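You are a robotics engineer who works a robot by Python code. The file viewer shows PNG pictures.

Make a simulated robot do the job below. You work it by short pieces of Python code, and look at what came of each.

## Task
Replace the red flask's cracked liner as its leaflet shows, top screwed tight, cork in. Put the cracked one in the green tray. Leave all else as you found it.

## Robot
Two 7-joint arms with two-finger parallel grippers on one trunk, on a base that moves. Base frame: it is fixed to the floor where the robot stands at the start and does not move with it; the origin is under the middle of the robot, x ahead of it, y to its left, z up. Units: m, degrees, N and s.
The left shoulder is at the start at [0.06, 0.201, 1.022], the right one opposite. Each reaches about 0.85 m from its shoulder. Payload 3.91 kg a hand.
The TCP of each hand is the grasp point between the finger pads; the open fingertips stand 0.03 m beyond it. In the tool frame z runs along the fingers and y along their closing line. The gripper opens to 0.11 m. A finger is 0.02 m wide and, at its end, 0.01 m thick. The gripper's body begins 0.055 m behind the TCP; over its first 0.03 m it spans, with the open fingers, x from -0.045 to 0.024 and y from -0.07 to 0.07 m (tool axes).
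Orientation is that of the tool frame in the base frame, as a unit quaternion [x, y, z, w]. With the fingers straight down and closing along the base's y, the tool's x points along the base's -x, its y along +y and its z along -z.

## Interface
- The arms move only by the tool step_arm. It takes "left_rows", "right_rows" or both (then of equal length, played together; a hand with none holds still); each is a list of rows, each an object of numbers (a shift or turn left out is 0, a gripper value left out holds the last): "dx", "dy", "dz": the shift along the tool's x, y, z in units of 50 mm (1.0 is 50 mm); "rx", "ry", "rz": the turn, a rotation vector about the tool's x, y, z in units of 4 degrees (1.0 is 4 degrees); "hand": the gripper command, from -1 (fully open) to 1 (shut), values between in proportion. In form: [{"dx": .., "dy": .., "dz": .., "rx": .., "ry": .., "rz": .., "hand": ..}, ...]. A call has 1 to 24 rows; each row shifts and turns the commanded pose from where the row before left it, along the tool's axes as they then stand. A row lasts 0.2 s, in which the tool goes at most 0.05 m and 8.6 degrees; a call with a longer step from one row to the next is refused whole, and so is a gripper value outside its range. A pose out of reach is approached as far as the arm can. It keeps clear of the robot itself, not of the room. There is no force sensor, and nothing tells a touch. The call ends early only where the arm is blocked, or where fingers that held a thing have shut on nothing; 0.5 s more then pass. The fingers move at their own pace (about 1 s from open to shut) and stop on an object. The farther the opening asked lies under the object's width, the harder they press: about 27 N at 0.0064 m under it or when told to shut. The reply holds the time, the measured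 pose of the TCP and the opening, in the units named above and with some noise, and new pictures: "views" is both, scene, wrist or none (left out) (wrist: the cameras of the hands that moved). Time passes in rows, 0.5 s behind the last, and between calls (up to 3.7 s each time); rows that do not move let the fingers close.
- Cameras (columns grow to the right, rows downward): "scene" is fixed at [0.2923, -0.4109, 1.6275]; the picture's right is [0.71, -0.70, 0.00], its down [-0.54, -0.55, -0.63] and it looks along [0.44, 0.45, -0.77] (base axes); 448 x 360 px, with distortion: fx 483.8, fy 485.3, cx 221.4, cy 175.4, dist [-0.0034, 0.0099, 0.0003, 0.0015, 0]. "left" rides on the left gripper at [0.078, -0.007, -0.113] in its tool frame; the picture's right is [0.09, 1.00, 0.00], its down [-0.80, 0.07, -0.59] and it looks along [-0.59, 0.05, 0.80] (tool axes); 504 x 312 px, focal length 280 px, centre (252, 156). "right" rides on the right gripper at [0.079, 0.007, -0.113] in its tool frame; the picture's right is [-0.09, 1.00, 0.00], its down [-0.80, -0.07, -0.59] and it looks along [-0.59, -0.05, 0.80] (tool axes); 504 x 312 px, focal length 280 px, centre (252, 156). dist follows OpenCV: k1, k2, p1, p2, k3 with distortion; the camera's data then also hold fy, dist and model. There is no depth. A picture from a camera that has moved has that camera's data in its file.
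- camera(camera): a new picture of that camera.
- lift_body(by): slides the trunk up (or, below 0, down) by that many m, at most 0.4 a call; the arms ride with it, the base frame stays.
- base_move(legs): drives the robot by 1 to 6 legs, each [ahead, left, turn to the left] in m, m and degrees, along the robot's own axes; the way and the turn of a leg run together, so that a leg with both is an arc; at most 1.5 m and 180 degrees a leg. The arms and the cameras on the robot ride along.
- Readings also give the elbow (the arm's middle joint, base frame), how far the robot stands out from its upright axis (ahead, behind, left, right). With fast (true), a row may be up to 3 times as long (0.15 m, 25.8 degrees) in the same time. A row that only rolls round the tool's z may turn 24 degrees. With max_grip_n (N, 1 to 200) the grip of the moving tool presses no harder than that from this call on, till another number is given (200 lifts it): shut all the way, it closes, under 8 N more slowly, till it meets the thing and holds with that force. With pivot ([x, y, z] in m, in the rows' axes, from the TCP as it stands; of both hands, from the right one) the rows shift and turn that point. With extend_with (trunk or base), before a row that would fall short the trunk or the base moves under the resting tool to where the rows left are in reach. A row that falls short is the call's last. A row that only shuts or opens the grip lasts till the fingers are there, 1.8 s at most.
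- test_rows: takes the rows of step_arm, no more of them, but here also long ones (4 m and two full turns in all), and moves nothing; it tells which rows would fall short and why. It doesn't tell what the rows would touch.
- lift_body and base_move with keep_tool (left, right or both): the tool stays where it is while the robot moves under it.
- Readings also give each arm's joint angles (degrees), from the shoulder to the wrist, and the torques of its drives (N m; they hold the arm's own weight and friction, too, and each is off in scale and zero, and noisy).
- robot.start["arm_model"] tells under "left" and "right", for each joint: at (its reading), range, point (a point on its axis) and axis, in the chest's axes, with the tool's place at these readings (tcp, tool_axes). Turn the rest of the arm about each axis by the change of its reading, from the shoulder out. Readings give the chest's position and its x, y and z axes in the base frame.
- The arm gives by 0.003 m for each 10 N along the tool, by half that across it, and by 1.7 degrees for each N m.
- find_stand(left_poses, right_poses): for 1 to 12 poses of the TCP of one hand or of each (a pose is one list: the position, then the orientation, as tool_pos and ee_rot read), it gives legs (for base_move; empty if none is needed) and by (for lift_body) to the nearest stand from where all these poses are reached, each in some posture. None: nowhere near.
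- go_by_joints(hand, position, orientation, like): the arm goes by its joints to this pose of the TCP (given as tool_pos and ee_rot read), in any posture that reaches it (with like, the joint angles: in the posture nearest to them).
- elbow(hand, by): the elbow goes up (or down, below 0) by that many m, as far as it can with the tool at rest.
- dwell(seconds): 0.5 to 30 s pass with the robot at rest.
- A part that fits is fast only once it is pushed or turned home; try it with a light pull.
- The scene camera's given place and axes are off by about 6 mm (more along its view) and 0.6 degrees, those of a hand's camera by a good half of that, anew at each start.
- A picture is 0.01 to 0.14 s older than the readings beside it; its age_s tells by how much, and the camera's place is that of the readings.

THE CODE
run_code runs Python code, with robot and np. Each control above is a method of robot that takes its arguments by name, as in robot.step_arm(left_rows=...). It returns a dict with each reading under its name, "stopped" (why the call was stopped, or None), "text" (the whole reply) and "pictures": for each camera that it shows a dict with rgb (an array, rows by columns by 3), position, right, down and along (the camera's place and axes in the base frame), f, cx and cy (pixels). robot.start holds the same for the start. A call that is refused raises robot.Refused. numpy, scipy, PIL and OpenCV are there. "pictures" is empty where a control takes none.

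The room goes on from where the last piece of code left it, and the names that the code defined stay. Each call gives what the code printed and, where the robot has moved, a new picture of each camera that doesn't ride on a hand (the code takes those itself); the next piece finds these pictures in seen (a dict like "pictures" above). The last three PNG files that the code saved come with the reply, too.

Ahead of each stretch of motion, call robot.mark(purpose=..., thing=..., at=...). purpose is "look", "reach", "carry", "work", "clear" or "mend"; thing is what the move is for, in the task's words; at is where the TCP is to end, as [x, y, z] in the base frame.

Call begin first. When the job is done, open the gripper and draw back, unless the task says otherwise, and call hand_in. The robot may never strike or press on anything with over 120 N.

Request:
begin()

```text
The code runs in /workdir/runs/start0.
time_s: 0.0
left_tool_pos: [0.4298, 0.1176, 1.0936]
left_ee_rot: [0.0, 1.0, 0.001, 0.0]
left_opening: 0.1101
left_joint angles: [-29.3, 18.6, -5.3, 87.9, -16.7, 82.3, 27.6]
left_joint torques: [-3.18, -7.9, 2.65, -5.99, -0.06, 0.07, 0.02]
left_elbow: [0.1499, 0.2645, 1.3409]
right_tool_pos: [0.3925, -0.3237, 1.0384]
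right_ee_rot: [0.0, 1.0, 0.001, -0.001]
right_opening: 0.1098
right_joint angles: [2.0, 5.5, -5.1, 100.1, -20.3, 72.8, -1.3]
right_joint torques: [-3.16, -7.87, 2.33, -5.52, -0.02, -0.01, 0.12]
right_elbow: [0.093, -0.318, 1.3367]
trunk travel left (down, up): [-0.466, 0.124]
robot x, y, heading: [0.0004, 0.0017, -0.2]
stands out: [0.48, 0.287, 0.332, 0.395]
chest position: [0.0021, -0.0011, 1.0213]
chest axes: [[1.0, 0.0, -0.0015], [0.0, 1.0, 0.0004], [0.0015, -0.0004, 1.0]]
at 0 s; pictures: scene
```

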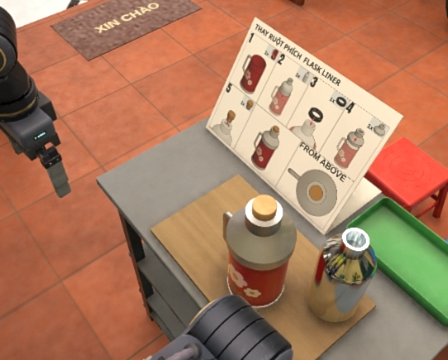

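```python
from PIL import Image
import cv2, json
print(robot.start.keys())
print(robot.start['text'])
print(robot.start['arm_model'])
def save(p,name,s=2):
    im=Image.fromarray(p['rgb']); im=im.resize((im.width*s,im.height*s),Image.LANCZOS); im.save(name)
P={}
for c in ['scene','left','right']:
    r=robot.camera(camera=c)
    p=r['pictures'][c]; P[c]=p
    print({k:v for k,v in p.items() if k!='rgb'})
    save(p,c+'.png',3 if c=='scene' else 2)
```

```text
dict_keys(['stopped', 'text', 'time_s', 'left_tool_pos', 'left_ee_rot', 'left_opening', 'left_joint angles', 'left_joint torques', 'left_elbow', 'right_tool_pos', 'right_ee_rot', 'right_opening', 'right_joint angles', 'right_joint torques', 'right_elbow', 'trunk travel left (down, up)', 'robot x, y, heading', 'stands out', 'chest position', 'chest axes', 'pictures', 'arm_model'])
time_s: 0.0
left_tool_pos: [0.4298, 0.1176, 1.0936]
left_ee_rot: [0.0, 1.0, 0.001, 0.0]
left_opening: 0.1101
left_joint angles: [-29.3, 18.6, -5.3, 87.9, -16.7, 82.3, 27.6]
left_joint torques: [-3.18, -7.9, 2.65, -5.99, -0.06, 0.07, 0.02]
left_elbow: [0.1499, 0.2645, 1.3409]
right_tool_pos: [0.3925, -0.3237, 1.0384]
right_ee_rot: [0.0, 1.0, 0.001, -0.001]
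right_opening: 0.1098
right_joint angles: [2.0, 5.5, -5.1, 100.1, -20.3, 72.8, -1.3]
right_joint torques: [-3.16, -7.87, 2.33, -5.52, -0.02, -0.01, 0.12]
right_elbow: [0.093, -0.318, 1.3367]
trunk travel left (down, up): [-0.466, 0.124]
robot x, y, heading: [0.0004, 0.0017, -0.2]
stands out: [0.48, 0.287, 0.332, 0.395]
chest position: [0.0021, -0.0011, 1.0213]
chest axes: [[1.0, 0.0, -0.0015], [0.0, 1.0, 0.0004], [0.0015, -0.0004, 1.0]]
{'left': {'at': [-29.26, 18.56, -5.31, 87.91, -16.69, 82.28, 27.55], 'range': [[-129.0, 129.0], [-84.0, 118.0], [-147.0, 147.0], [2.0, 152.0], [-164.0, 164.0], [-115.0, 115.0], [-172.0, 172.0]], 'point': [[0.0587, 0.1466, -0.1509], [0.0585, 0.2019, 0.0002], [0.0865, 0.22, 0.096], [0.1519, 0.2625, 0.3194], [0.2396, 0.2166, 0.3062], [0.426, 0.1191, 0.2784], [0.4262, 0.119, 0.2084]], 'axis': [[-0.0014, 0.3433, 0.9392], [0.4892, 0.8194, -0.2988], [-0.2764, -0.1793, -0.9442], [0.4105, 0.8663, -0.2847], [-0.8785, 0.4594, 0.1313], [0.4634, 0.8861, 0.0001], [-0.0028, 0.0014, 1.0]], 'slides': [False, False, False, False, False, False, False], 'tcp': [0.4266, 0.1189, 0.0734], 'tool_axes': [[-1.0, 0.001, -0.0028], [0.001, 1.0, -0.0014], [0.0028, -0.0014, -1.0]]}, 'right': {'at': [2.01, 5.54, -5.11, 100.11, -20.32, 72.84, -1.3], 'range': [[-129.0, 129.0], [-84.0, 118.0], [-147.0, 147.0], [2.0, 152.0], [-164.0, 164.0], [-115.0, 115.0], [-172.0, 172.0]], 'point': [[0.0587, -0.1458, -0.1508], [0.0585, -0.201, 0.0004], [0.0682, -0.2358, 0.0951], [0.0907, -0.3172, 0.3161], [0.1861, -0.3194, 0.2869], [0.3889, -0.324, 0.2246], [0.389, -0.324, 0.1546]], 'axis': [[0.0014, 0.3425, -0.9395], [0.0345, 0.9389, 0.3423], [0.0952, -0.3441, 0.9341], [0.123, 0.9352, 0.332], [0.9558, -0.0216, -0.2932], [0.0225, 0.9997, -0.0001], [0.0018, -0.0002, -1.0]], 'slides': [False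, False, False, False, False, False, False], 'tcp': [0.3893, -0.324, 0.0196], 'tool_axes': [[-1.0, -0.0001, -0.0018], [-0.0001, 1.0, -0.0002], [0.0018, -0.0002, -1.0]]}}
{'position': array([ 0.2923, -0.4109,  1.6275]), 'right': array([ 0.7125, -0.7017,  0.    ]), 'down': array([-0.543 , -0.5514, -0.6333]), 'along': array([ 0.4444,  0.4512, -0.7739]), 'f': 483.8, 'cx': 221.4, 'cy': 175.4, 'fy': 485.3, 'dist': array([-0.0034,  0.0099,  0.0003,  0.0015,  0.    ]), 'model': 'radial', 'age_s': 0.112}
{'position': array([0.3517, 0.112 , 1.2072]), 'right': array([-8.690e-02,  9.962e-01, -5.000e-04]), 'down': array([0.8015, 0.0703, 0.5938]), 'along': array([ 0.5916,  0.0512, -0.8046]), 'f': 279.6, 'cx': 252.0, 'cy': 156.0, 'age_s': 0.02}
{'position': array([ 0.3131, -0.3189,  1.1519]), 'right': array([8.790e-02, 9.961e-01, 3.000e-04]), 'down': array([ 0.8016, -0.071 ,  0.5936]), 'along': array([ 0.5913, -0.0519, -0.8048]), 'f': 279.6, 'cx': 252.0, 'cy': 156.0, 'age_s': 0.047}
at 0 s; pictures: scene.png, left.png, right.png
```

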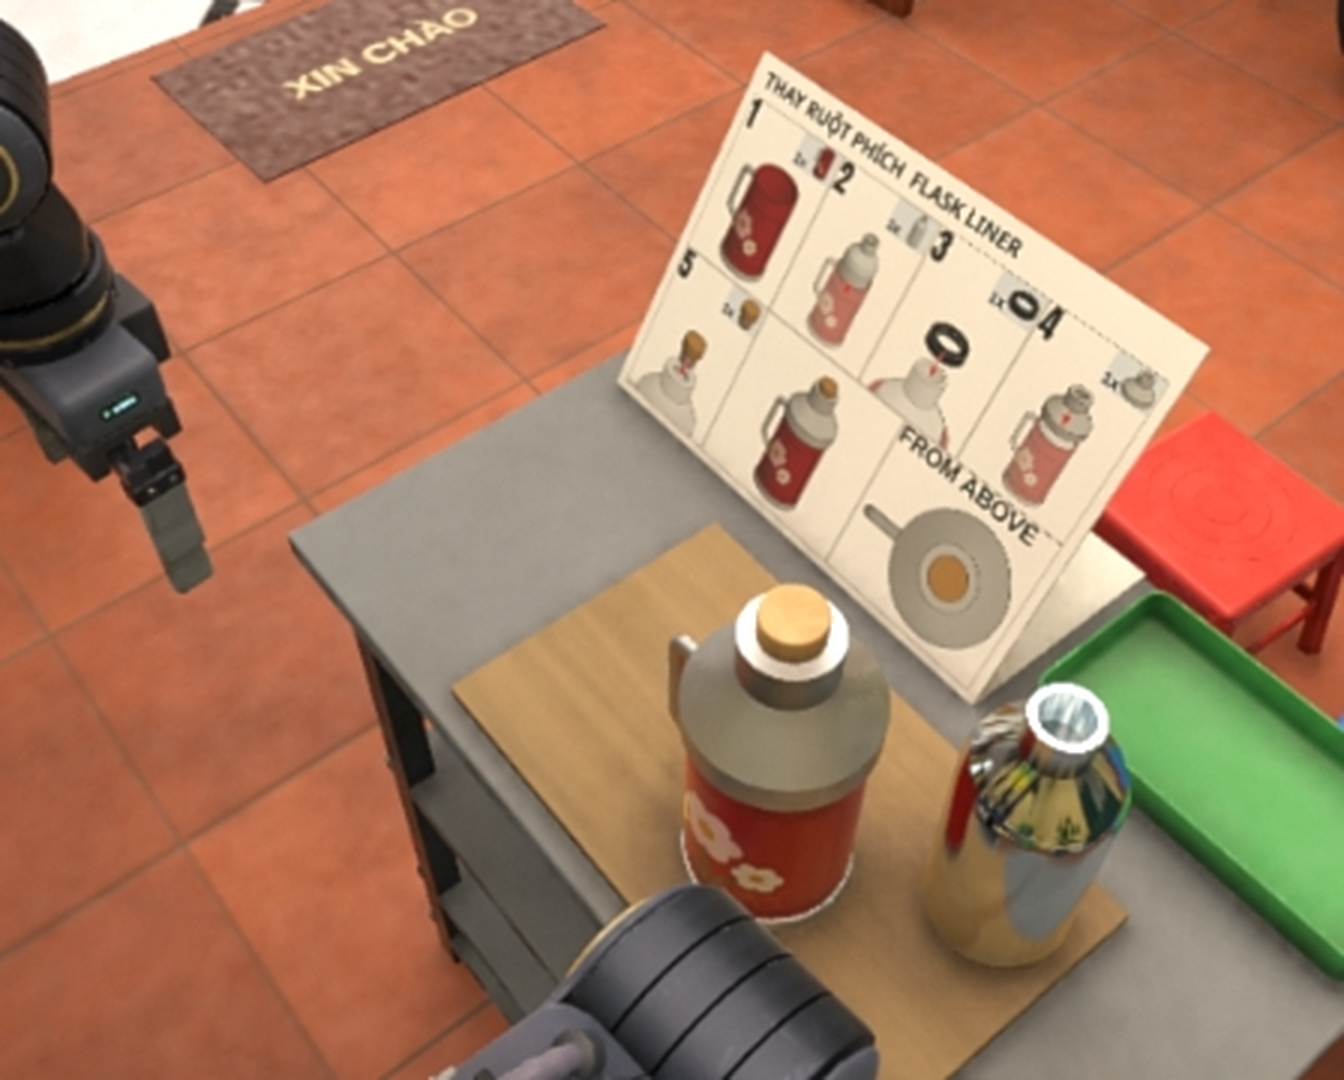

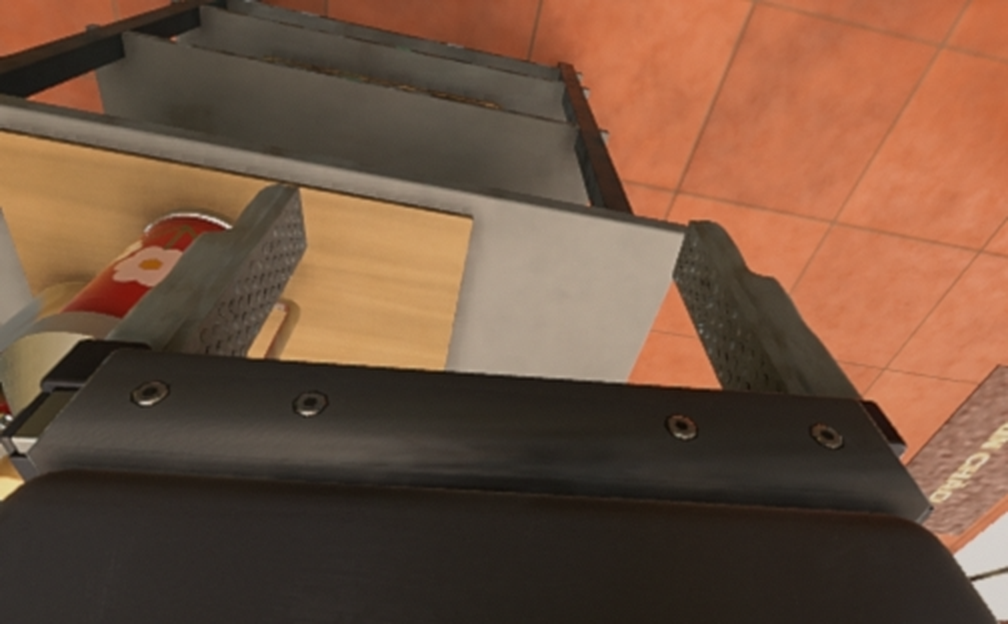

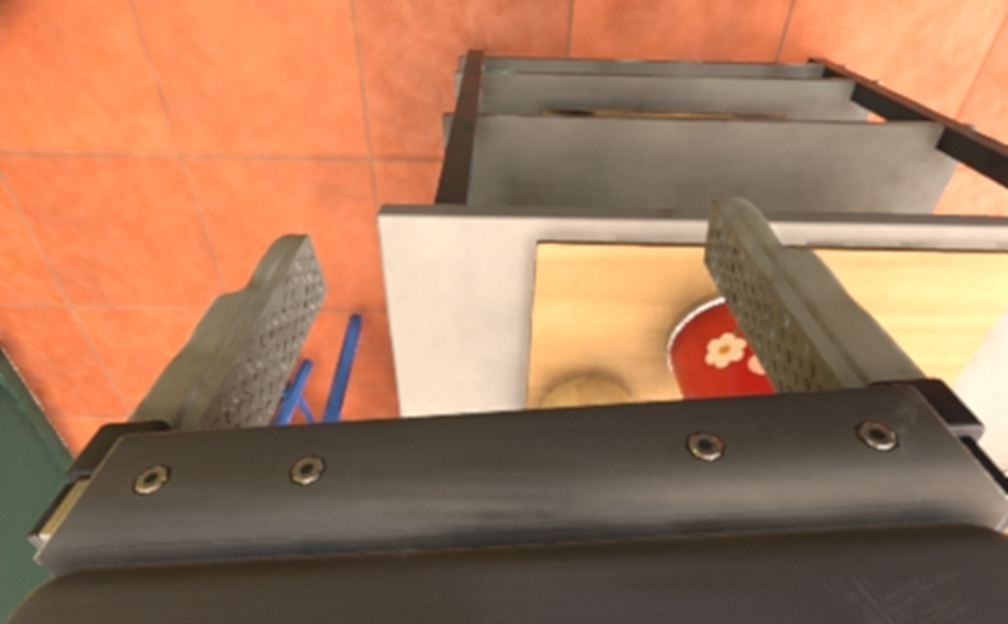

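```python
def grab(c,n=6):
    ps=[robot.camera(camera=c)['pictures'][c] for i in range(n)]
    p=dict(ps[-1]); p['rgb']=np.mean([q['rgb'].astype(float) for q in ps],0).round().astype(np.uint8)
    for k in ['position','right','down','along']: p[k]=np.mean([q[k] for q in ps],0)
    return p
S0=grab('scene',10); L0=grab('left'); R0=grab('right')
def crop(p,x0,y0,x1,y1,s,name,grid=0):
    im=cv2.resize(p['rgb'][y0:y1,x0:x1],None,fx=s,fy=s,interpolation=cv2.INTER_CUBIC)
    if grid:
        for x in range((x0//grid+1)*grid,x1,grid):
            X=int((x-x0+.5)*s); cv2.line(im,(X,0),(X,8),(0,255,255),1); cv2.putText(im,str(x),(X-12,20),0,.4,(0,255,255),1)
            for y in range((y0//grid+1)*grid,y1,grid):
                Y=int((y-y0+.5)*s); cv2.circle(im,(X,Y),1,(0,255,255),-1)
        for y in range((y0//grid+1)*grid,y1,grid):
            Y=int((y-y0+.5)*s); cv2.line(im,(0,Y),(8,Y),(0,255,255),1); cv2.putText(im,str(y),(10,Y+4),0,.4,(0,255,255),1)
    Image.fromarray(im).save(name)
src=np.float32([[767,52],[1209,349],[973,702],[617,381]])/3-1/3
H=cv2.getPerspectiveTransform(src,np.float32([[0,0],[1400,0],[1400,1000],[0,1000]]))
Image.fromarray(cv2.warpPerspective(S0['rgb'],H,(1400,1000),flags=cv2.INTER_CUBIC)).save('leaf.png')
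crop(S0,200,170,448,360,6,'fl.png',10)
print(robot.camera(camera='scene')['text'])
```

```text
taken
at 0 s; pictures: leaf.png, fl.png
```

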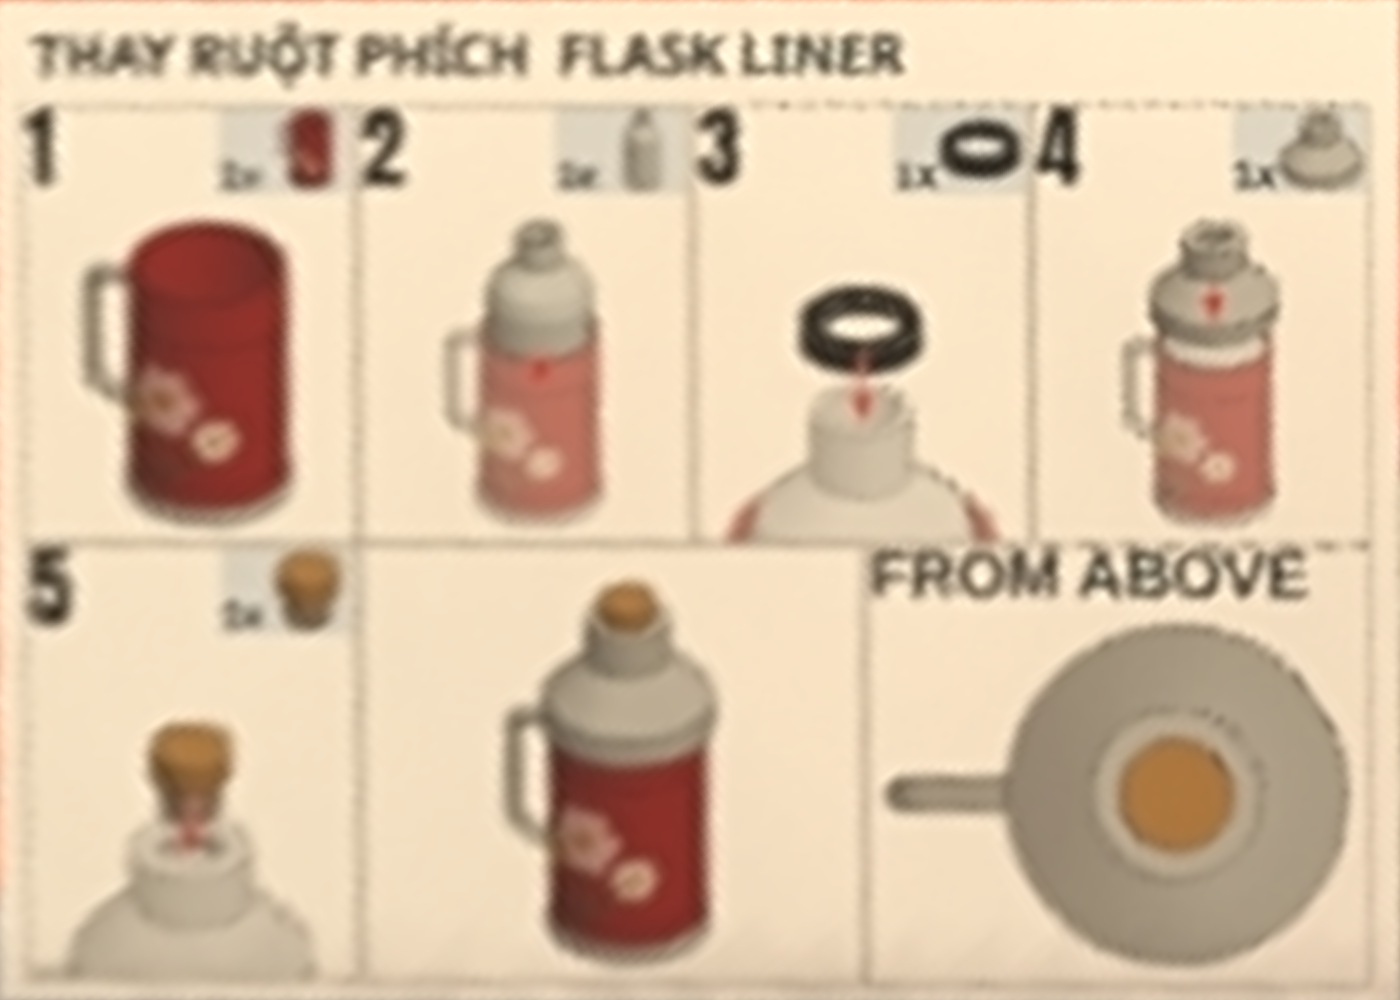

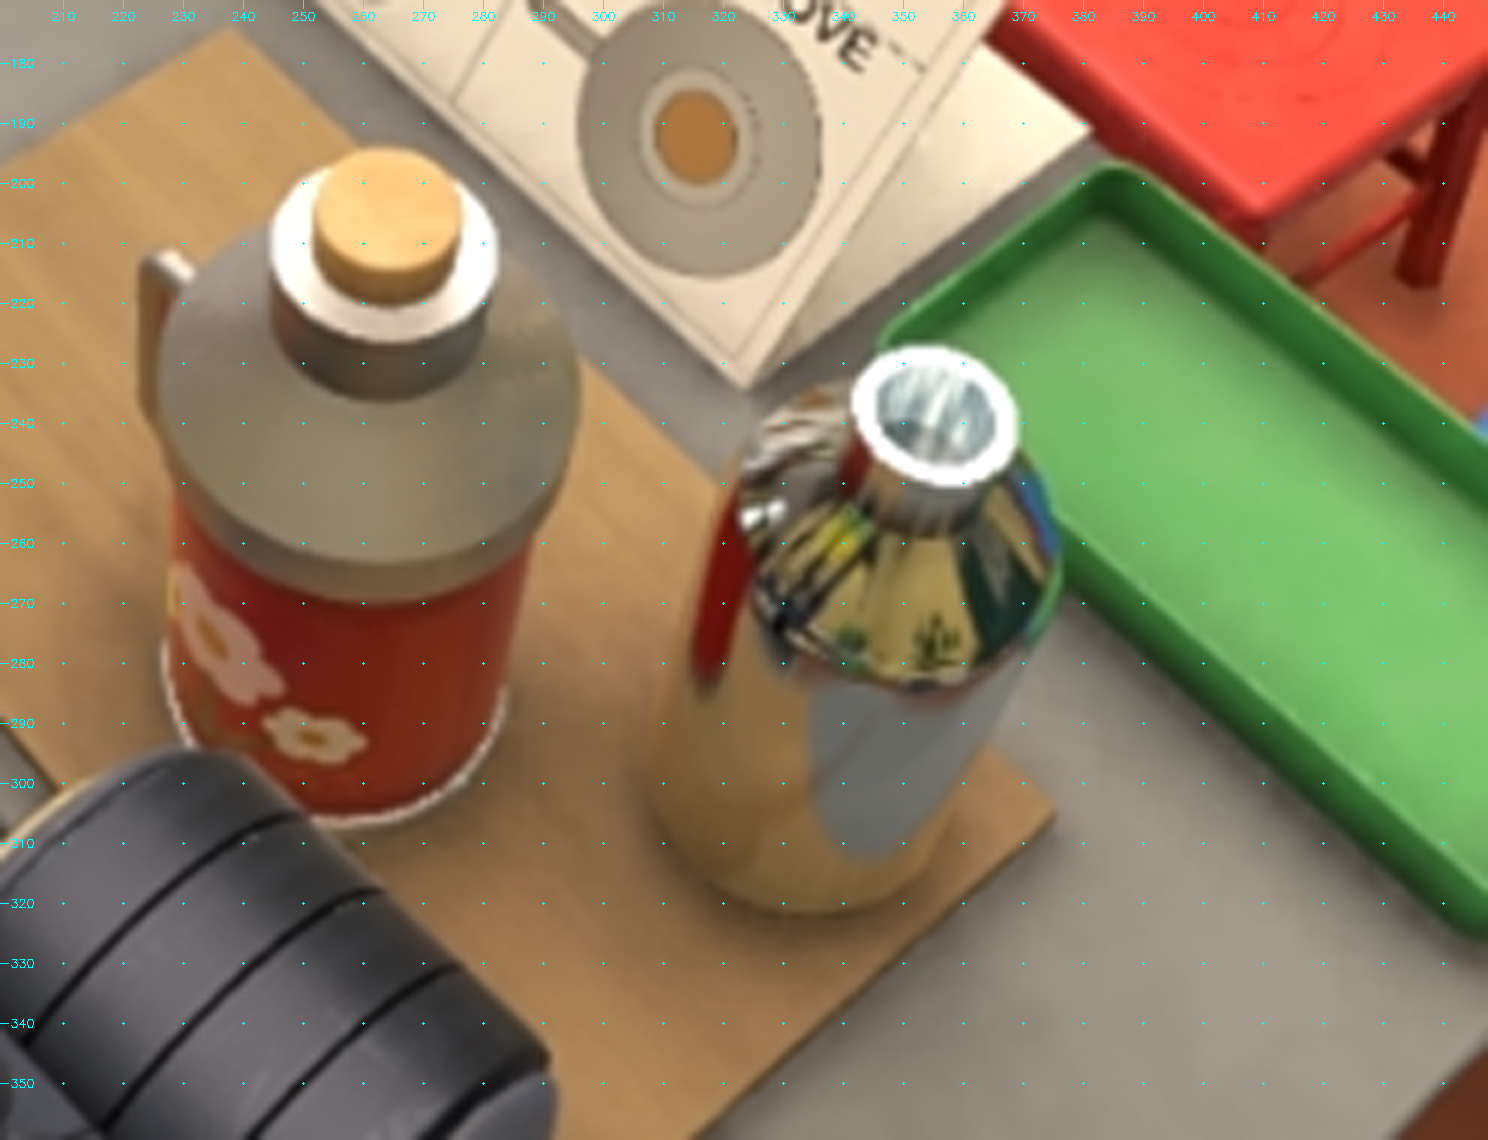

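```python
from scipy.spatial.transform import Rotation as Rot, Slerp
from scipy.optimize import least_squares
np.set_printoptions(precision=4,suppress=True,linewidth=150)
def ray(p,u,v):
    x=(u-p['cx'])/p['f']; y=(v-p['cy'])/p.get('fy',p['f'])
    if 'dist' in p:
        K=np.array([[p['f'],0,p['cx']],[0,p['fy'],p['cy']],[0,0,1]])
        x,y=cv2.undistortPoints(np.array([[[u,v]]],float),K,np.array(p['dist']))[0,0]
    d=p['along']+x*p['right']+y*p['down']; return d/np.linalg.norm(d)
def onz(p,u,v,z):
    d=ray(p,u,v); return p['position']+d*(z-p['position'][2])/d[2]
def proj(p,X):
    X=np.atleast_2d(X)-p['position']; z=X@p['along']; x=X@p['right']/z; y=X@p['down']/z
    if 'dist' in p:
        k1,k2,p1,p2,k3=p['dist']; r2=x*x+y*y; k=1+k1*r2+k2*r2**2
        x,y=x*k+2*p1*x*y+p2*(r2+2*x*x), y*k+p1*(r2+2*y*y)+2*p2*x*y
    return np.c_[p['cx']+p['f']*x,p['cy']+p.get('fy',p['f'])*y]
def tri(obs):
    A=np.zeros((3,3));b=np.zeros(3)
    for p,u,v in obs:
        d=ray(p,u,v);M=np.eye(3)-np.outer(d,d);A+=M;b+=M@p['position']
    X=np.linalg.solve(A,b); return X,[proj(p,X)[0]-[u,v] for p,u,v in obs]
print(tri([(S0,452/3-.33,690/3-.33),(L0,473/2-.25,215/2-.25)]))
crop(L0,0,50,260,240,5,'l.png',10)
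crop(R0,170,80,440,220,5,'r.png',10)
crop(S0,80,110,280,310,6,'s.png',10)
```

```text
(array([0.5835, 0.1032, 0.7461]), [array([ 0.044 , -0.0615]), array([-0.0194, -0.0825])])
at 0 s; pictures: l.png, r.png, s.png
```

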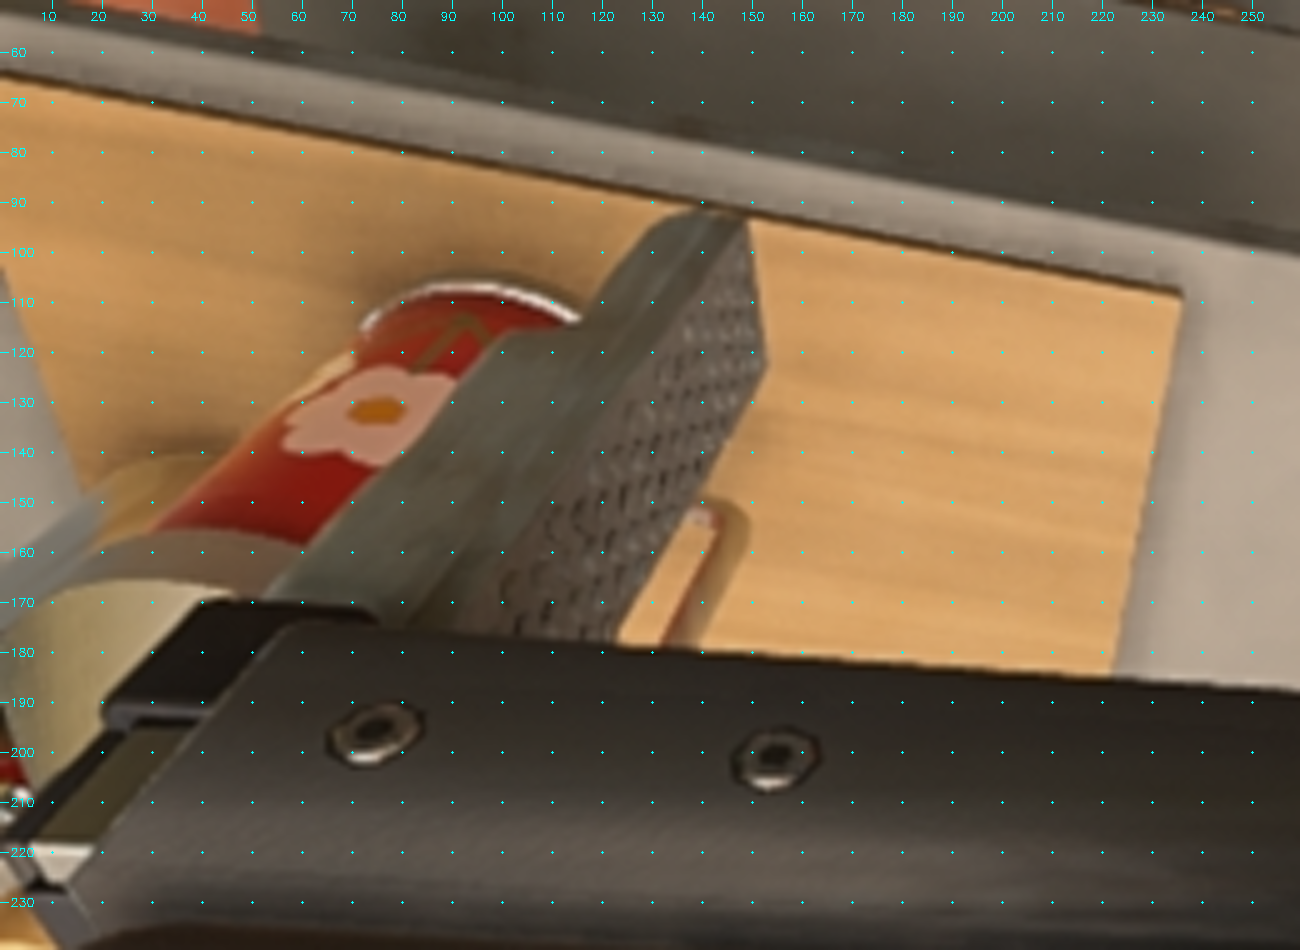

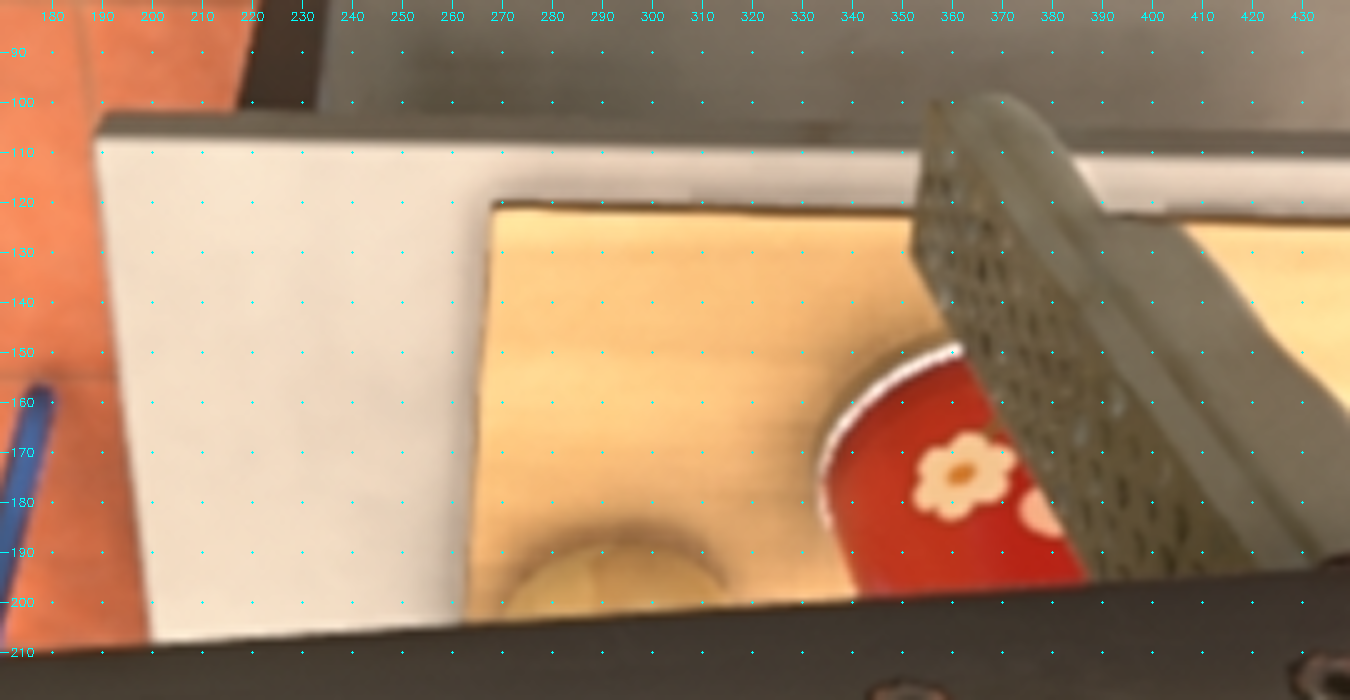

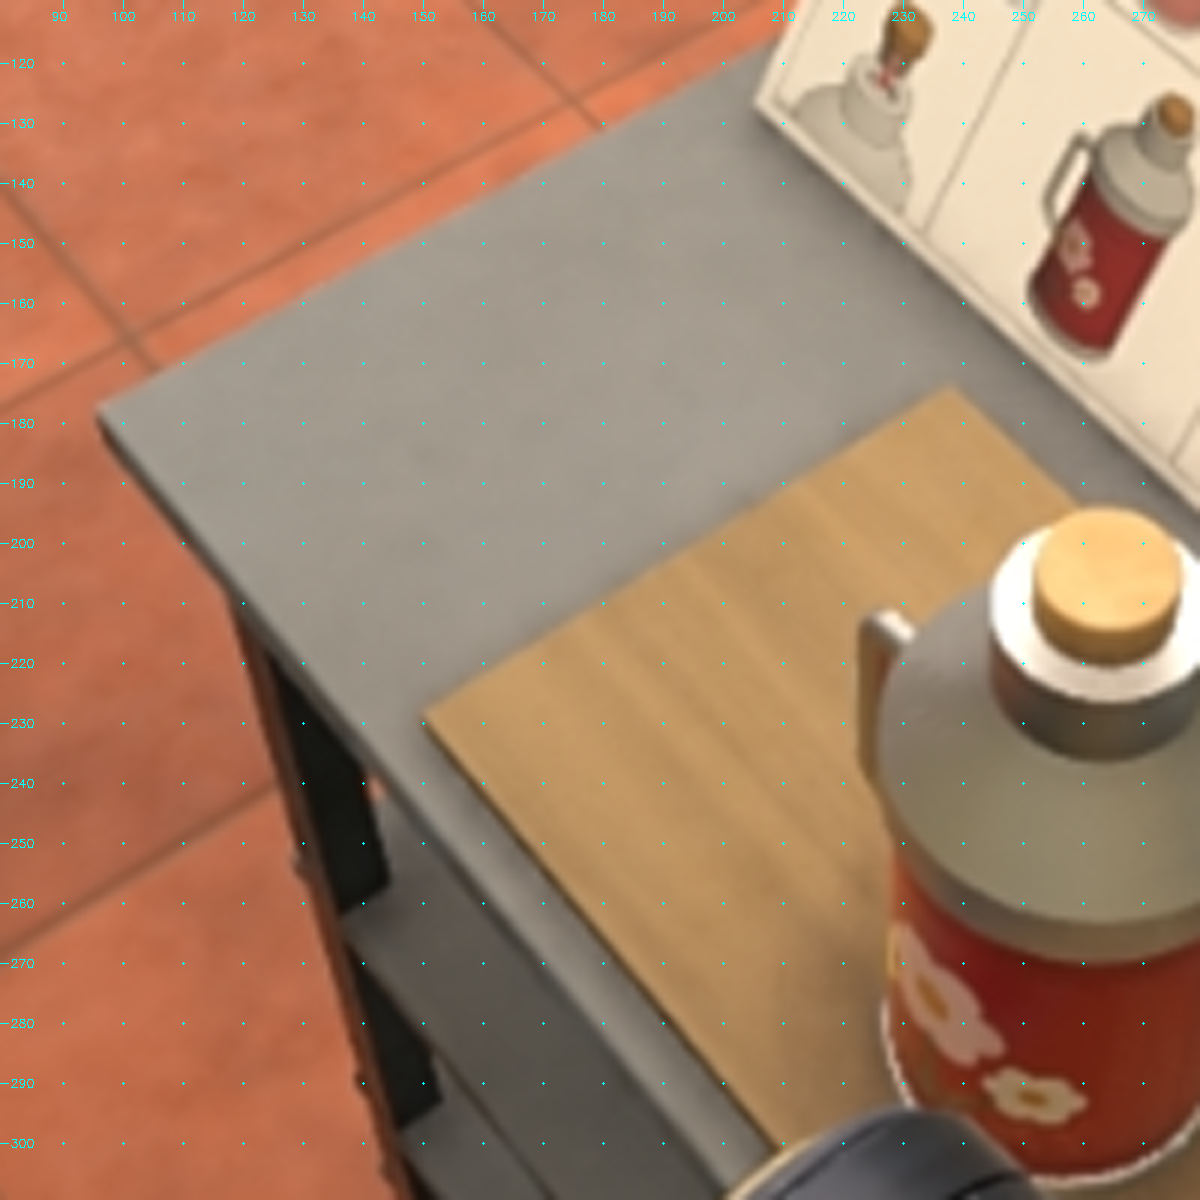

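```python
print('board NL',tri([(S0,149.5,228.8),(L0,236.3,108.8)]))
print('small flower',tri([(S0,251.5,292.4),(R0,361.8,174.3)]))
print('big flower',tri([(S0,234.8,276.3),(L0,75,131.7)]))
zb=0.745
for n,p,u,v in [('bNR',R0,268,121.6),('bFL',S0,238,173.5),('bFR',S0,375.8,304.5),('tNL',S0,95.5,177.8),('tNR',R0,188.3,107.7),('leafL',S0,205,127),('leafR',S0,324,234.5),('leafRback',S0,382,191),('tR',S0,447,344),('tR2',S0,433,359),('bR',S0,316,359),('bR',R0,262.5,203),('bRl',L0,16,147),('bRl',L0,0,102)]:
    print(n,onz(p,u,v,zb))
for n,u,v in [('trayFL',384,195),('trayNL',345,226),('trayNR',446,324),('tray far',447,244)]:
    print(n,onz(S0,u,v,0.765))
def circ(c,r,n=90):
    a=np.linspace(0,2*np.pi,n); return np.c_[c[0]+r*np.cos(a),c[1]+r*np.sin(a),np.full(n,c[2])]
def fitc(obs,z):
    X=np.array([onz(p,u,v,z) for p,u,v in obs])
    f=least_squares(lambda q:np.hypot(X[:,0]-q[0],X[:,1]-q[1])-q[2],[X[:,0].mean(),X[:,1].mean(),.03]); return f.x,np.abs(f.fun).max()
def cs(p,x0,y0,s,pts): return [(p,x0+(x+.5)/s-.5,y0+(y+.5)/s-.5) for x,y in pts]
fs=lambda pts:cs(S0,200,170,6,pts)
baseS=fs([(164,660),(172,710),(192,750),(330,822),(380,820),(440,795),(485,750),(503,705)])
baseR=cs(R0,170,80,5,[(960,348),(900,375),(850,415),(824,470),(828,520)])
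baseL=cs(L0,0,50,5,[(362,328),(400,298),(460,286),(520,295),(575,320)])
for z in [.74,.75,.76]:
    print(z,fitc(baseS,z),fitc(baseR,z),fitc(baseL,z),fitc(baseR+baseL,z))
corkS=fs([(314,208),(387,147),(461,208),(387,269),(335,165),(440,252),(440,165)])
neckS=fs([(271,245),(499,248),(385,341),(305,312),(465,314),(310,178),(470,185)])
shS=fs([(158,380),(581,380),(370,561),(220,505),(520,510),(225,250),(530,265)])
lipS=fs([(852,410),(1018,420),(930,346),(940,486),(880,464),(995,370),(998,464),(872,366)])
for z in [.96,.98,1.0,1.02,1.04]:
    print(z,'cork',fitc(corkS,z)[0],'neck',fitc(neckS,z)[0],'sh',fitc(shS,z-.05)[0],'lip',fitc(lipS,z)[0])
print(fitc(fs([(650,790),(690,865),(750,902),(810,912),(880,895),(930,850)]),.75))
```

```text
board NL (array([0.5827, 0.1034, 0.7518]), [array([ 0.2434, -0.4567]), array([-0.1187, -0.6025])])
small flower (array([ 0.6025, -0.1745,  0.825 ]), [array([0.7571, 0.457 ]), array([ 1.0554, -0.1793])])
big flower (array([ 0.5963, -0.1364,  0.8441]), [array([ 0.0563, -0.0785]), array([-0.027 , -0.1169])])
bNR [ 0.5438 -0.3125  0.745 ]
bFL [0.8311 0.0802 0.745 ]
bFR [ 0.786  -0.3349  0.745 ]
tNL [0.5831 0.3061 0.745 ]
tNR [ 0.5072 -0.4384  0.745 ]
leafL [0.8814 0.2472 0.745 ]
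leafR [ 0.8412 -0.1667  0.745 ]
leafRback [ 1.0292 -0.1877  0.745 ]
tR [ 0.8141 -0.4698  0.745 ]
tR2 [ 0.7715 -0.4659  0.745 ]
bR [ 0.6216 -0.3188  0.745 ]
bR [ 0.734  -0.3342  0.745 ]
bRl [ 0.7105 -0.3326  0.745 ]
bRl [ 0.6108 -0.3207  0.745 ]
trayFL [ 1.0062 -0.2022  0.765 ]
trayNL [ 0.8773 -0.1904  0.765 ]
trayNR [ 0.8347 -0.4486  0.765 ]
tray far [ 0.991  -0.3641  0.765 ]
0.74 (array([ 0.6605, -0.1344,  0.0575]), np.float64(0.0004404476986971592)) (array([ 0.6756, -0.1325,  0.0595]), np.float64(0.00046359548035835446)) (array([ 0.669 , -0.1569,  0.0603]), np.float64(0.0001527779746953173)) (array([ 0.6618, -0.1487,  0.0496]), np.float64(0.013214185865664786))
0.75 (array([ 0.6564, -0.1376,  0.0569]), np.float64(0.0004354849077222722)) (array([ 0.6668, -0.137 ,  0.0581]), np.float64(0.00045234043098949656)) (array([ 0.6622, -0.1511,  0.059 ]), np.float64(0.00014950789827439942)) (array([ 0.6583, -0.1452,  0.0528]), np.float64(0.008583980698758549))
0.76 (array([ 0.6522, -0.1407,  0.0562]), np.float64(0.0004305221168360712)) (array([ 0.658 , -0.1415,  0.0566]), np.float64(0.0004410853816753865)) (array([ 0.6554, -0.1454,  0.0577]), np.float64(0.0001462378217866392)) (array([ 0.6551, -0.1426,  0.0562]), np.float64(0.0034575411197239475))
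0.96 cork [ 0.6835 -0.1176  0.021 ] neck [ 0.6732 -0.1259  0.0318] sh [ 0.6648 -0.132   0.0615] lip [ 0.7373 -0.2665  0.022 ]
0.98 cork [ 0.6718 -0.1263  0.0204] neck [ 0.6618 -0.1345  0.0309] sh [ 0.6544 -0.1398  0.0598] lip [ 0.7239 -0.2708  0.0214]
1.0 cork [ 0.6601 -0.1351  0.0197] neck [ 0.6503 -0.143   0.0299] sh [ 0.644  -0.1476  0.0581] lip [ 0.7106 -0.2751  0.0207]
1.02 cork [ 0.6484 -0.1439  0.0191] neck [ 0.6389 -0.1516  0.029 ] sh [ 0.6337 -0.1553  0.0564] lip [ 0.6973 -0.2795  0.02  ]
1.04 cork [ 0.6366 -0.1527  0.0185] neck [ 0.6275 -0.1601  0.028 ] sh [ 0.6233 -0.1631  0.0546] lip [ 0.6839 -0.2838  0.0194]
(array([ 0.733 , -0.2678,  0.0475]), np.float64(0.0009113429330639133))
at 0 s; pictures: none, as the robot has not moved
```

```python
F=np.array([.655,-.142])
# handle: vertical bar -> intersect the two vertical sight planes
def vline(obs):
    A=[];b=[]
    for p,u,v in obs:
        d=ray(p,u,v); n=np.array([-d[1],d[0]]); n/=np.linalg.norm(n); A.append(n); b.append(n@p['position'][:2])
    return np.linalg.lstsq(np.array(A),np.array(b),rcond=None)[0]
h=vline([(S0,226,216),(L0,135.5,169)]); print(h,np.linalg.norm(h-F),np.degrees(np.arctan2(*(h-F)[::-1])))
def zat(p,u,v,xy):
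    d=ray(p,u,v); t=(xy-p['position'][:2])@d[:2]/(d[:2]@d[:2]); return p['position']+t*d
print(zat(S0,226.5,214,h),zat(L0,143,154,h))
# legs & shelves
print('leg R foot',onz(R0,238,25,0),'leg L foot',onz(L0,283,32,0),onz(S0,152,320,0),onz(R0,409,29,0))
AM=robot.start['arm_model']
def fk(hand,q,chest=None,allp=False):
    m=AM[hand]; R=np.eye(3); t=np.zeros(3); pts=[]
    for i in range(7):
        p=np.array(m['point'][i]); a=np.array(m['axis'][i]); a=a/np.linalg.norm(a)
        pts.append(R@p+t)
        Ri=Rot.from_rotvec(a*np.radians(q[i]-m['at'][i])).as_matrix()
        t=R@(p-Ri@p)+t; R=R@Ri
    P=R@np.array(m['tcp'])+t; RR=R@np.array(m['tool_axes']).T
    if chest is not None:
        cp,cR=chest; P=cR@P+cp; RR=cR@RR; pts=[cR@x+cp for x in pts]
    return (P,RR,np.array(pts)) if allp else (P,RR)
def ik(hand,P,R,q0,chest,w=2e-5):
    rg=np.array(AM[hand]['range']); q0=np.clip(np.array(q0,float),rg[:,0]+1.1,rg[:,1]-1.1)
    def f(q):
        p,r=fk(hand,q,chest); return np.r_[p-P,.3*Rot.from_matrix(r@R.T).as_rotvec(),w*(q-q0)]
    s=least_squares(f,q0,bounds=(rg[:,0]+1,rg[:,1]-1)); return s.x,np.linalg.norm(s.fun[:6])
RD=np.array([[-1,0,0],[0,1,0],[0,0,-1.]])
def ori(yaw=0,tilt=0):
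    # tilt>0: fingers swing toward tool +x (camera side rises)
    return Rot.from_euler('z',yaw,degrees=True).as_matrix()@RD@Rot.from_euler('y',tilt,degrees=True).as_matrix()
def pose(P,R): return [float(x) for x in np.r_[P,Rot.from_matrix(R).as_quat()]]
print(ori(84,60))
for tl in [0,-15,-30]:
    r=robot.find_stand(left_poses=[pose([.665,-.05,.865],ori(84,60))],right_poses=[pose([.655,-.142,1.0],ori()),pose([.655,-.142,1.22],ori(0,tl)),pose([.915,-.35,.98],ori(0,tl)),pose([.88,-.33,1.2],ori(0,tl)),pose([.58,-.39,.79],ori())])
    print(tl,r['text'])
r=robot.find_stand(right_poses=[pose([1.02,-.2,1.0],ori())]);print(r['text'])
r=robot.find_stand(right_poses=[pose([.96,-.2,1.0],ori())]);print(r['text'])
r=robot.find_stand(right_poses=[pose([.90,-.2,1.0],ori())]);print(r['text'])
r=robot.find_stand(right_poses=[pose([.85,-.2,1.0],ori())]);print(r['text'])
```

```text
[ 0.6565 -0.0533] 0.08873981175567322 89.02531371091015
[ 0.6571 -0.0539  0.8918] [ 0.6562 -0.0539  0.8099]
leg R foot [ 0.5379 -0.3918  0.    ] leg L foot [0.6077 0.2595 0.    ] [0.5969 0.2445 0.    ] [0.6096 0.2598 0.    ]
[[-0.0523 -0.9945 -0.0905]
 [-0.4973  0.1045 -0.8613]
 [ 0.866   0.     -0.5   ]]
0 legs: [[0.225, -0.15, 0.0], [0.0, 0.0, 15.0]]
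by: 0.1
-15 legs: [[0.225, -0.15, 0.0], [0.0, 0.0, 15.0]]
by: 0.1
-30 legs: [[0.225, -0.075, 0.0], [0.0, 0.0, 15.0]]
by: 0.1
legs: [[0.225, -0.15, 0.0], [0.0, 0.0, 60.0]]
by: 0.1
legs: [[0.225, -0.15, 0.0], [0.0, 0.0, 60.0]]
by: 0.1
legs: [[0.225, -0.075, 0.0], [0.0, 0.0, 30.0]]
by: 0.1
legs: [[0.225, 0.0, 0.0], [0.0, 0.0, 15.0]]
by: 0.1
at 0 s; pictures: scene
```

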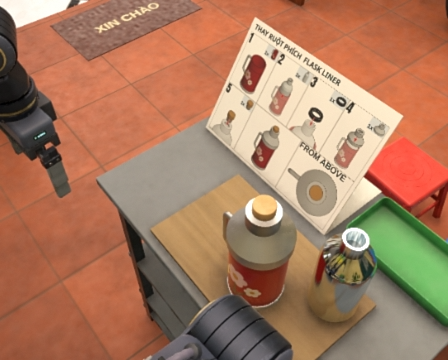

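```python
def chest_at(x,y,h,z): return (np.array([x,y,z]),Rot.from_euler('z',h,degrees=True).as_matrix())
qL=robot.start['left_joint angles'];qR=robot.start['right_joint angles']
def follow(hand,q,ch,P1,R1,n=10):
    P0,R0_=fk(hand,q,ch); sl=Slerp([0,1],Rot.from_matrix([R0_,R1]))
    for s in np.linspace(0,1,n+1)[1:]:
        q,e=ik(hand,P0+(np.array(P1)-P0)*s,sl(s).as_matrix(),q,ch)
    return q,e
for st in [(.215,-.15,15,1.12),(.215,-.15,5,1.12),(.215,-.12,10,1.10)]:
    ch=chest_at(*st); print(st)
    for tl in [45,60,75,90]:
        q,e=follow('left',qL,ch,[.657,-.053,.855],ori(88,tl)); print('  L',tl,q.round(),round(e,4),fk('left',q,ch,1)[2][3])
    for P_,y,tl in [([.655,-.142,1.0],0,0),([.655,-.142,1.22],0,0),([.915,-.35,.97],0,0),([.86,-.33,1.22],0,0),([.58,-.39,.785],0,0),([.68,-.41,.785],0,0)]:
        q,e=follow('right',qR,ch,P_,ori(y,tl)); print('  R',P_,q.round(),round(e,4),fk('right',q,ch,1)[2][3])
```

```text
(0.215, -0.15, 15, 1.12)
  L 45 [-3. 65.  2. 90. 34. 41. 50.] 0.0 [0.507  0.1707 1.259 ]
  L 60 [ 4. 71.  5. 86. 42. 52. 39.] 0.0 [0.5104 0.201  1.2185]
  L 75 [10. 77.  6. 80. 48. 65. 33.] 0.0 [0.5136 0.2183 1.1715]
  L 90 [13. 85.  8. 72. 51. 78. 30.] 0.0 [0.5146 0.2245 1.1191]
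  R [0.655, -0.142, 1.0] [-19.  33.  -2. 106. -24.  50.  50.] 0.0 [ 0.5019 -0.3235  1.4074]
  R [0.655, -0.142, 1.22] [-23.  19.   7.  83. -20.  88.  47.] 0.0 [ 0.4409 -0.3688  1.4348]
  R [0.915, -0.35, 0.97] [ 11.  57.  -7.  48. -14.  71.   4.] 0.0 [ 0.6205 -0.37    1.2763]
  R [0.86, -0.33, 1.22] [  1.  40.  -6.  37. -17. 101.   6.] 0.0 [ 0.5558 -0.3623  1.3636]
  R [0.58, -0.39, 0.785] [ 12.  51. -26. 126. -29.  -5.  17.] 0.0 [ 0.6041 -0.3827  1.301 ]
  R [0.68, -0.41, 0.785] [ 21.  50. -15. 107. -23.  15.   7.] 0.0 [ 0.6004 -0.4199  1.2915]
(0.215, -0.15, 5, 1.12)
  L 45 [ 7. 59.  1. 98. 40. 38. 43.] 0.0 [0.534  0.1723 1.2729]
  L 60 [14. 64.  2. 94. 48. 50. 32.] 0.0 [0.5399 0.1994 1.2341]
  L 75 [19. 71.  3. 88. 52. 64. 25.] 0.0 [0.5458 0.2159 1.188 ]
  L 90 [23. 79.  4. 81. 54. 78. 23.] 0.0 [0.549  0.2235 1.136 ]
  R [0.655, -0.142, 1.0] [-25.  41.   2.  98. -24.  53.  48.] 0.0 [ 0.4893 -0.3276  1.3933]
  R [0.655, -0.142, 1.22] [-29.  28.   9.  75. -20.  90.  45.] 0.0 [ 0.4331 -0.3614  1.4265]
  R [0.915, -0.35, 0.97] [  2.  69.  -4.  31. -17.  80.   4.] 0.0 [ 0.6089 -0.3722  1.2313]
  R [0.86, -0.33, 1.22] [ -7.  56.  -3.  13. -19. 112.   4.] 0.0 [ 0.5708 -0.3504  1.3095]
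  R [0.58, -0.39, 0.785] [  1.  55. -23. 121. -31.   2.  22.] 0.0 [ 0.5718 -0.3932  1.3019]
  R [0.68, -0.41, 0.785] [ 10.  56. -13. 101. -25.  20.  12.] 0.0 [ 0.5742 -0.432   1.2827]
(0.215, -0.12, 10, 1.1)
  L 45 [-2. 61.  3. 96. 38. 38. 50.] 0.0 [0.5189 0.1854 1.2609]
  L 60 [ 6. 66.  5. 92. 47. 48. 37.] 0.0 [0.5257 0.2172 1.2218]
  L 75 [11. 72.  6. 87. 52. 61. 30.] 0.0 [0.5324 0.2357 1.1761]
  L 90 [15. 80.  8. 81. 56. 74. 26.] 0.0 [0.5369 0.2442 1.1245]
  R [0.655, -0.142, 1.0] [-19.  32.   0. 104. -24.  53.  46.] 0.0 [ 0.4798 -0.3212  1.3909]
  R [0.655, -0.142, 1.22] [-24.  20.   8.  79. -20.  92.  42.] 0.0 [ 0.4247 -0.3522  1.4143]
  R [0.915, -0.35, 0.97] [  9.  60.  -6.  39. -15.  78.   1.] 0.0 [ 0.6104 -0.3562  1.2423]
  R [0.86, -0.33, 1.22] [ -1.  48.  -5.  19. -18. 111.   1.] 0.0 [ 0.5689 -0.3358  1.3128]
  R [0.58, -0.39, 0.785] [ 12.  46. -23. 124. -30.   3.  13.] 0.0 [ 0.5652 -0.3933  1.3016]
  R [0.68, -0.41, 0.785] [ 19.  49. -13. 104. -23.  21.   4.] 0.0 [ 0.5706 -0.4173  1.2821]
at 0 s; pictures: none, as the robot has not moved
```

```python
robot.mark(purpose='reach',thing='red flask',at=[0.678,-0.361,1.138])
r=robot.lift_body(by=0.1); print(r['text'])
r=robot.base_move(legs=[[0.194,-0.177,15]]); print(r['text'])
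last=r
L1=grab('left');R1=grab('right');save(L1,'l.png');save(R1,'r.png')
```

```text
time_s: 1.8
left_tool_pos: [0.4306, 0.1182, 1.1926]
left_ee_rot: [-0.001, 1.0, 0.001, -0.001]
left_opening: 0.1101
left_joint angles: [-29.1, 18.6, -5.2, 88.0, -16.7, 82.2, 27.6]
left_joint torques: [-3.17, -8.34, 2.46, -6.26, -0.03, 0.17, 0.02]
left_elbow: [0.152, 0.2613, 1.4404]
right_tool_pos: [0.3917, -0.3237, 1.1392]
right_ee_rot: [0.0, 1.0, 0.001, -0.001]
right_opening: 0.1098
right_joint angles: [2.0, 5.5, -5.0, 100.1, -20.3, 72.9, -1.2]
right_joint torques: [-3.76, -8.39, 2.64, -5.76, 0.01, 0.11, 0.1]
right_elbow: [0.094, -0.3191, 1.4375]
trunk travel left (down, up): [-0.566, 0.024]
robot x, y, heading: [0.0004, 0.0017, -0.2]
stands out: [0.481, 0.287, 0.332, 0.395]
chest position: [0.0025, -0.0013, 1.1213]
chest axes: [[1.0, 0.0, -0.0015], [0.0, 1.0, 0.0005], [0.0015, -0.0005, 1.0]]
time_s: 4.0
left_tool_pos: [0.5955, 0.0725, 1.1931]
left_ee_rot: [-0.13, 0.991, -0.001, -0.001]
left_opening: 0.1101
left_joint angles: [-29.1, 18.6, -5.1, 87.8, -16.7, 82.5, 27.6]
left_joint torques: [-3.02, -8.65, 2.38, -5.86, -0.04, 0.09, 0.03]
left_elbow: [0.2926, 0.1414, 1.4388]
right_tool_pos: [0.6744, -0.3651, 1.1394]
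right_ee_rot: [-0.13, 0.991, 0.002, -0.002]
right_opening: 0.1098
right_joint angles: [2.1, 5.6, -5.1, 100.0, -20.3, 73.0, -1.3]
right_joint torques: [-3.03, -8.58, 2.33, -5.47, 0.0, 0.04, 0.11]
right_elbow: [0.3864, -0.4378, 1.4373]
trunk travel left (down, up): [-0.565, 0.025]
robot x, y, heading: [0.2108, -0.1516, 14.9]
stands out: [0.481, 0.287, 0.332, 0.396]
chest position: [0.2126, -0.1527, 1.1208]
chest axes: [[0.966, 0.2584, -0.0018], [-0.2584, 0.966, 0.0007], [0.0019, -0.0002, 1.0]]
at 4 s; pictures: scene, l.png, r.png
```

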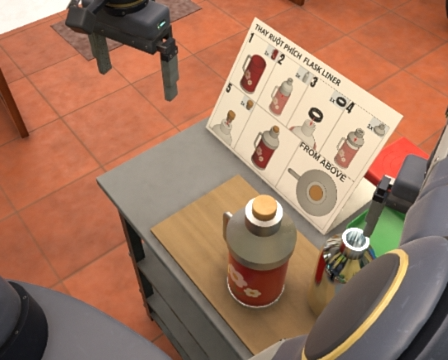

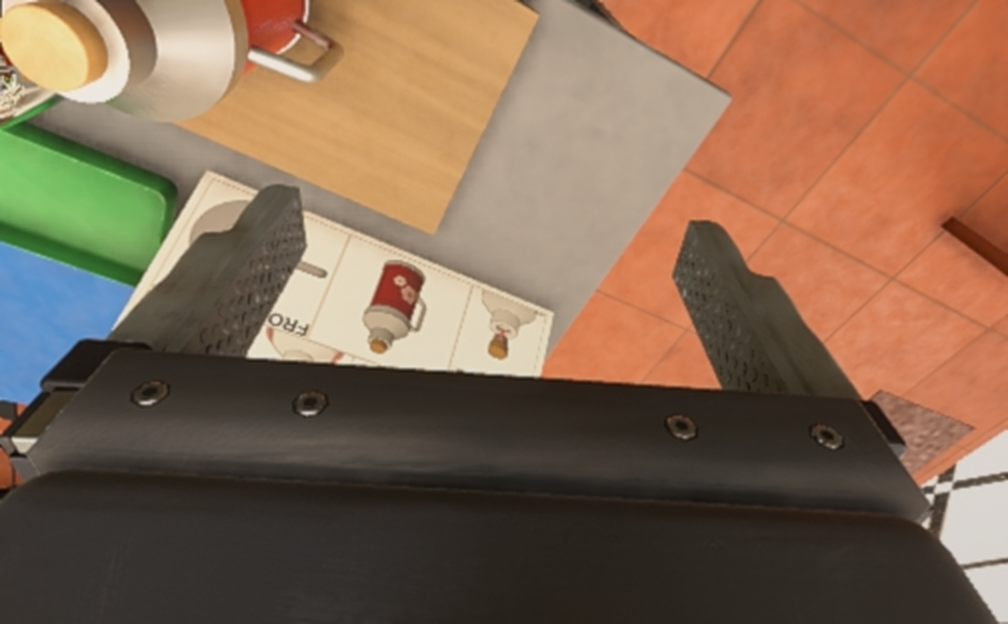

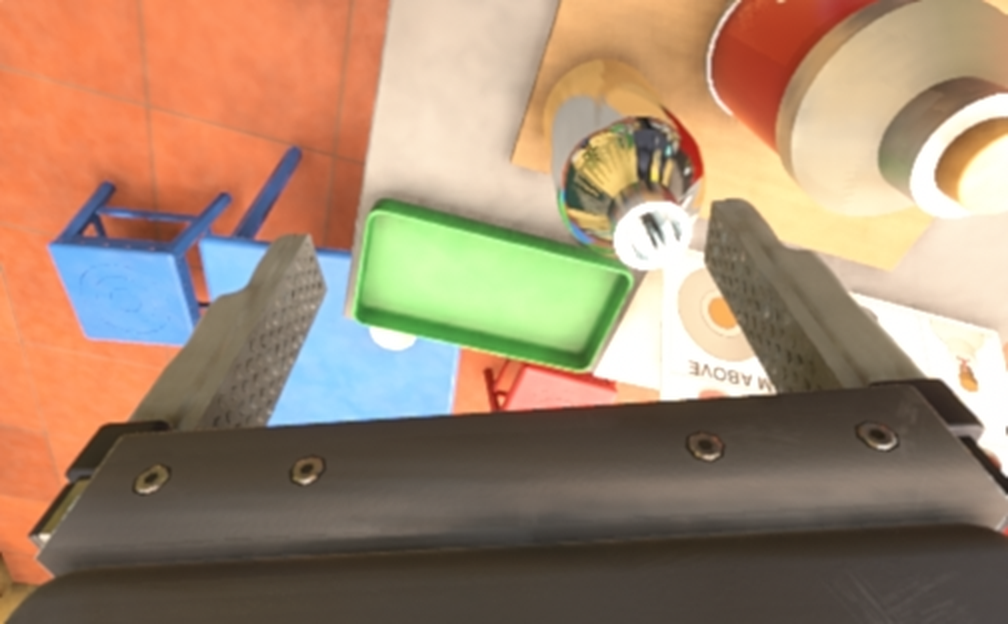

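```python
S1=grab('scene',8)
crop(L1,0,0,200,110,7,'l.png',10)
crop(L1,190,0,390,190,6,'l2.png',10)
crop(R1,240,0,504,190,5,'r.png',10)
```

```text
at 4 s; pictures: l.png, l2.png, r.png
```

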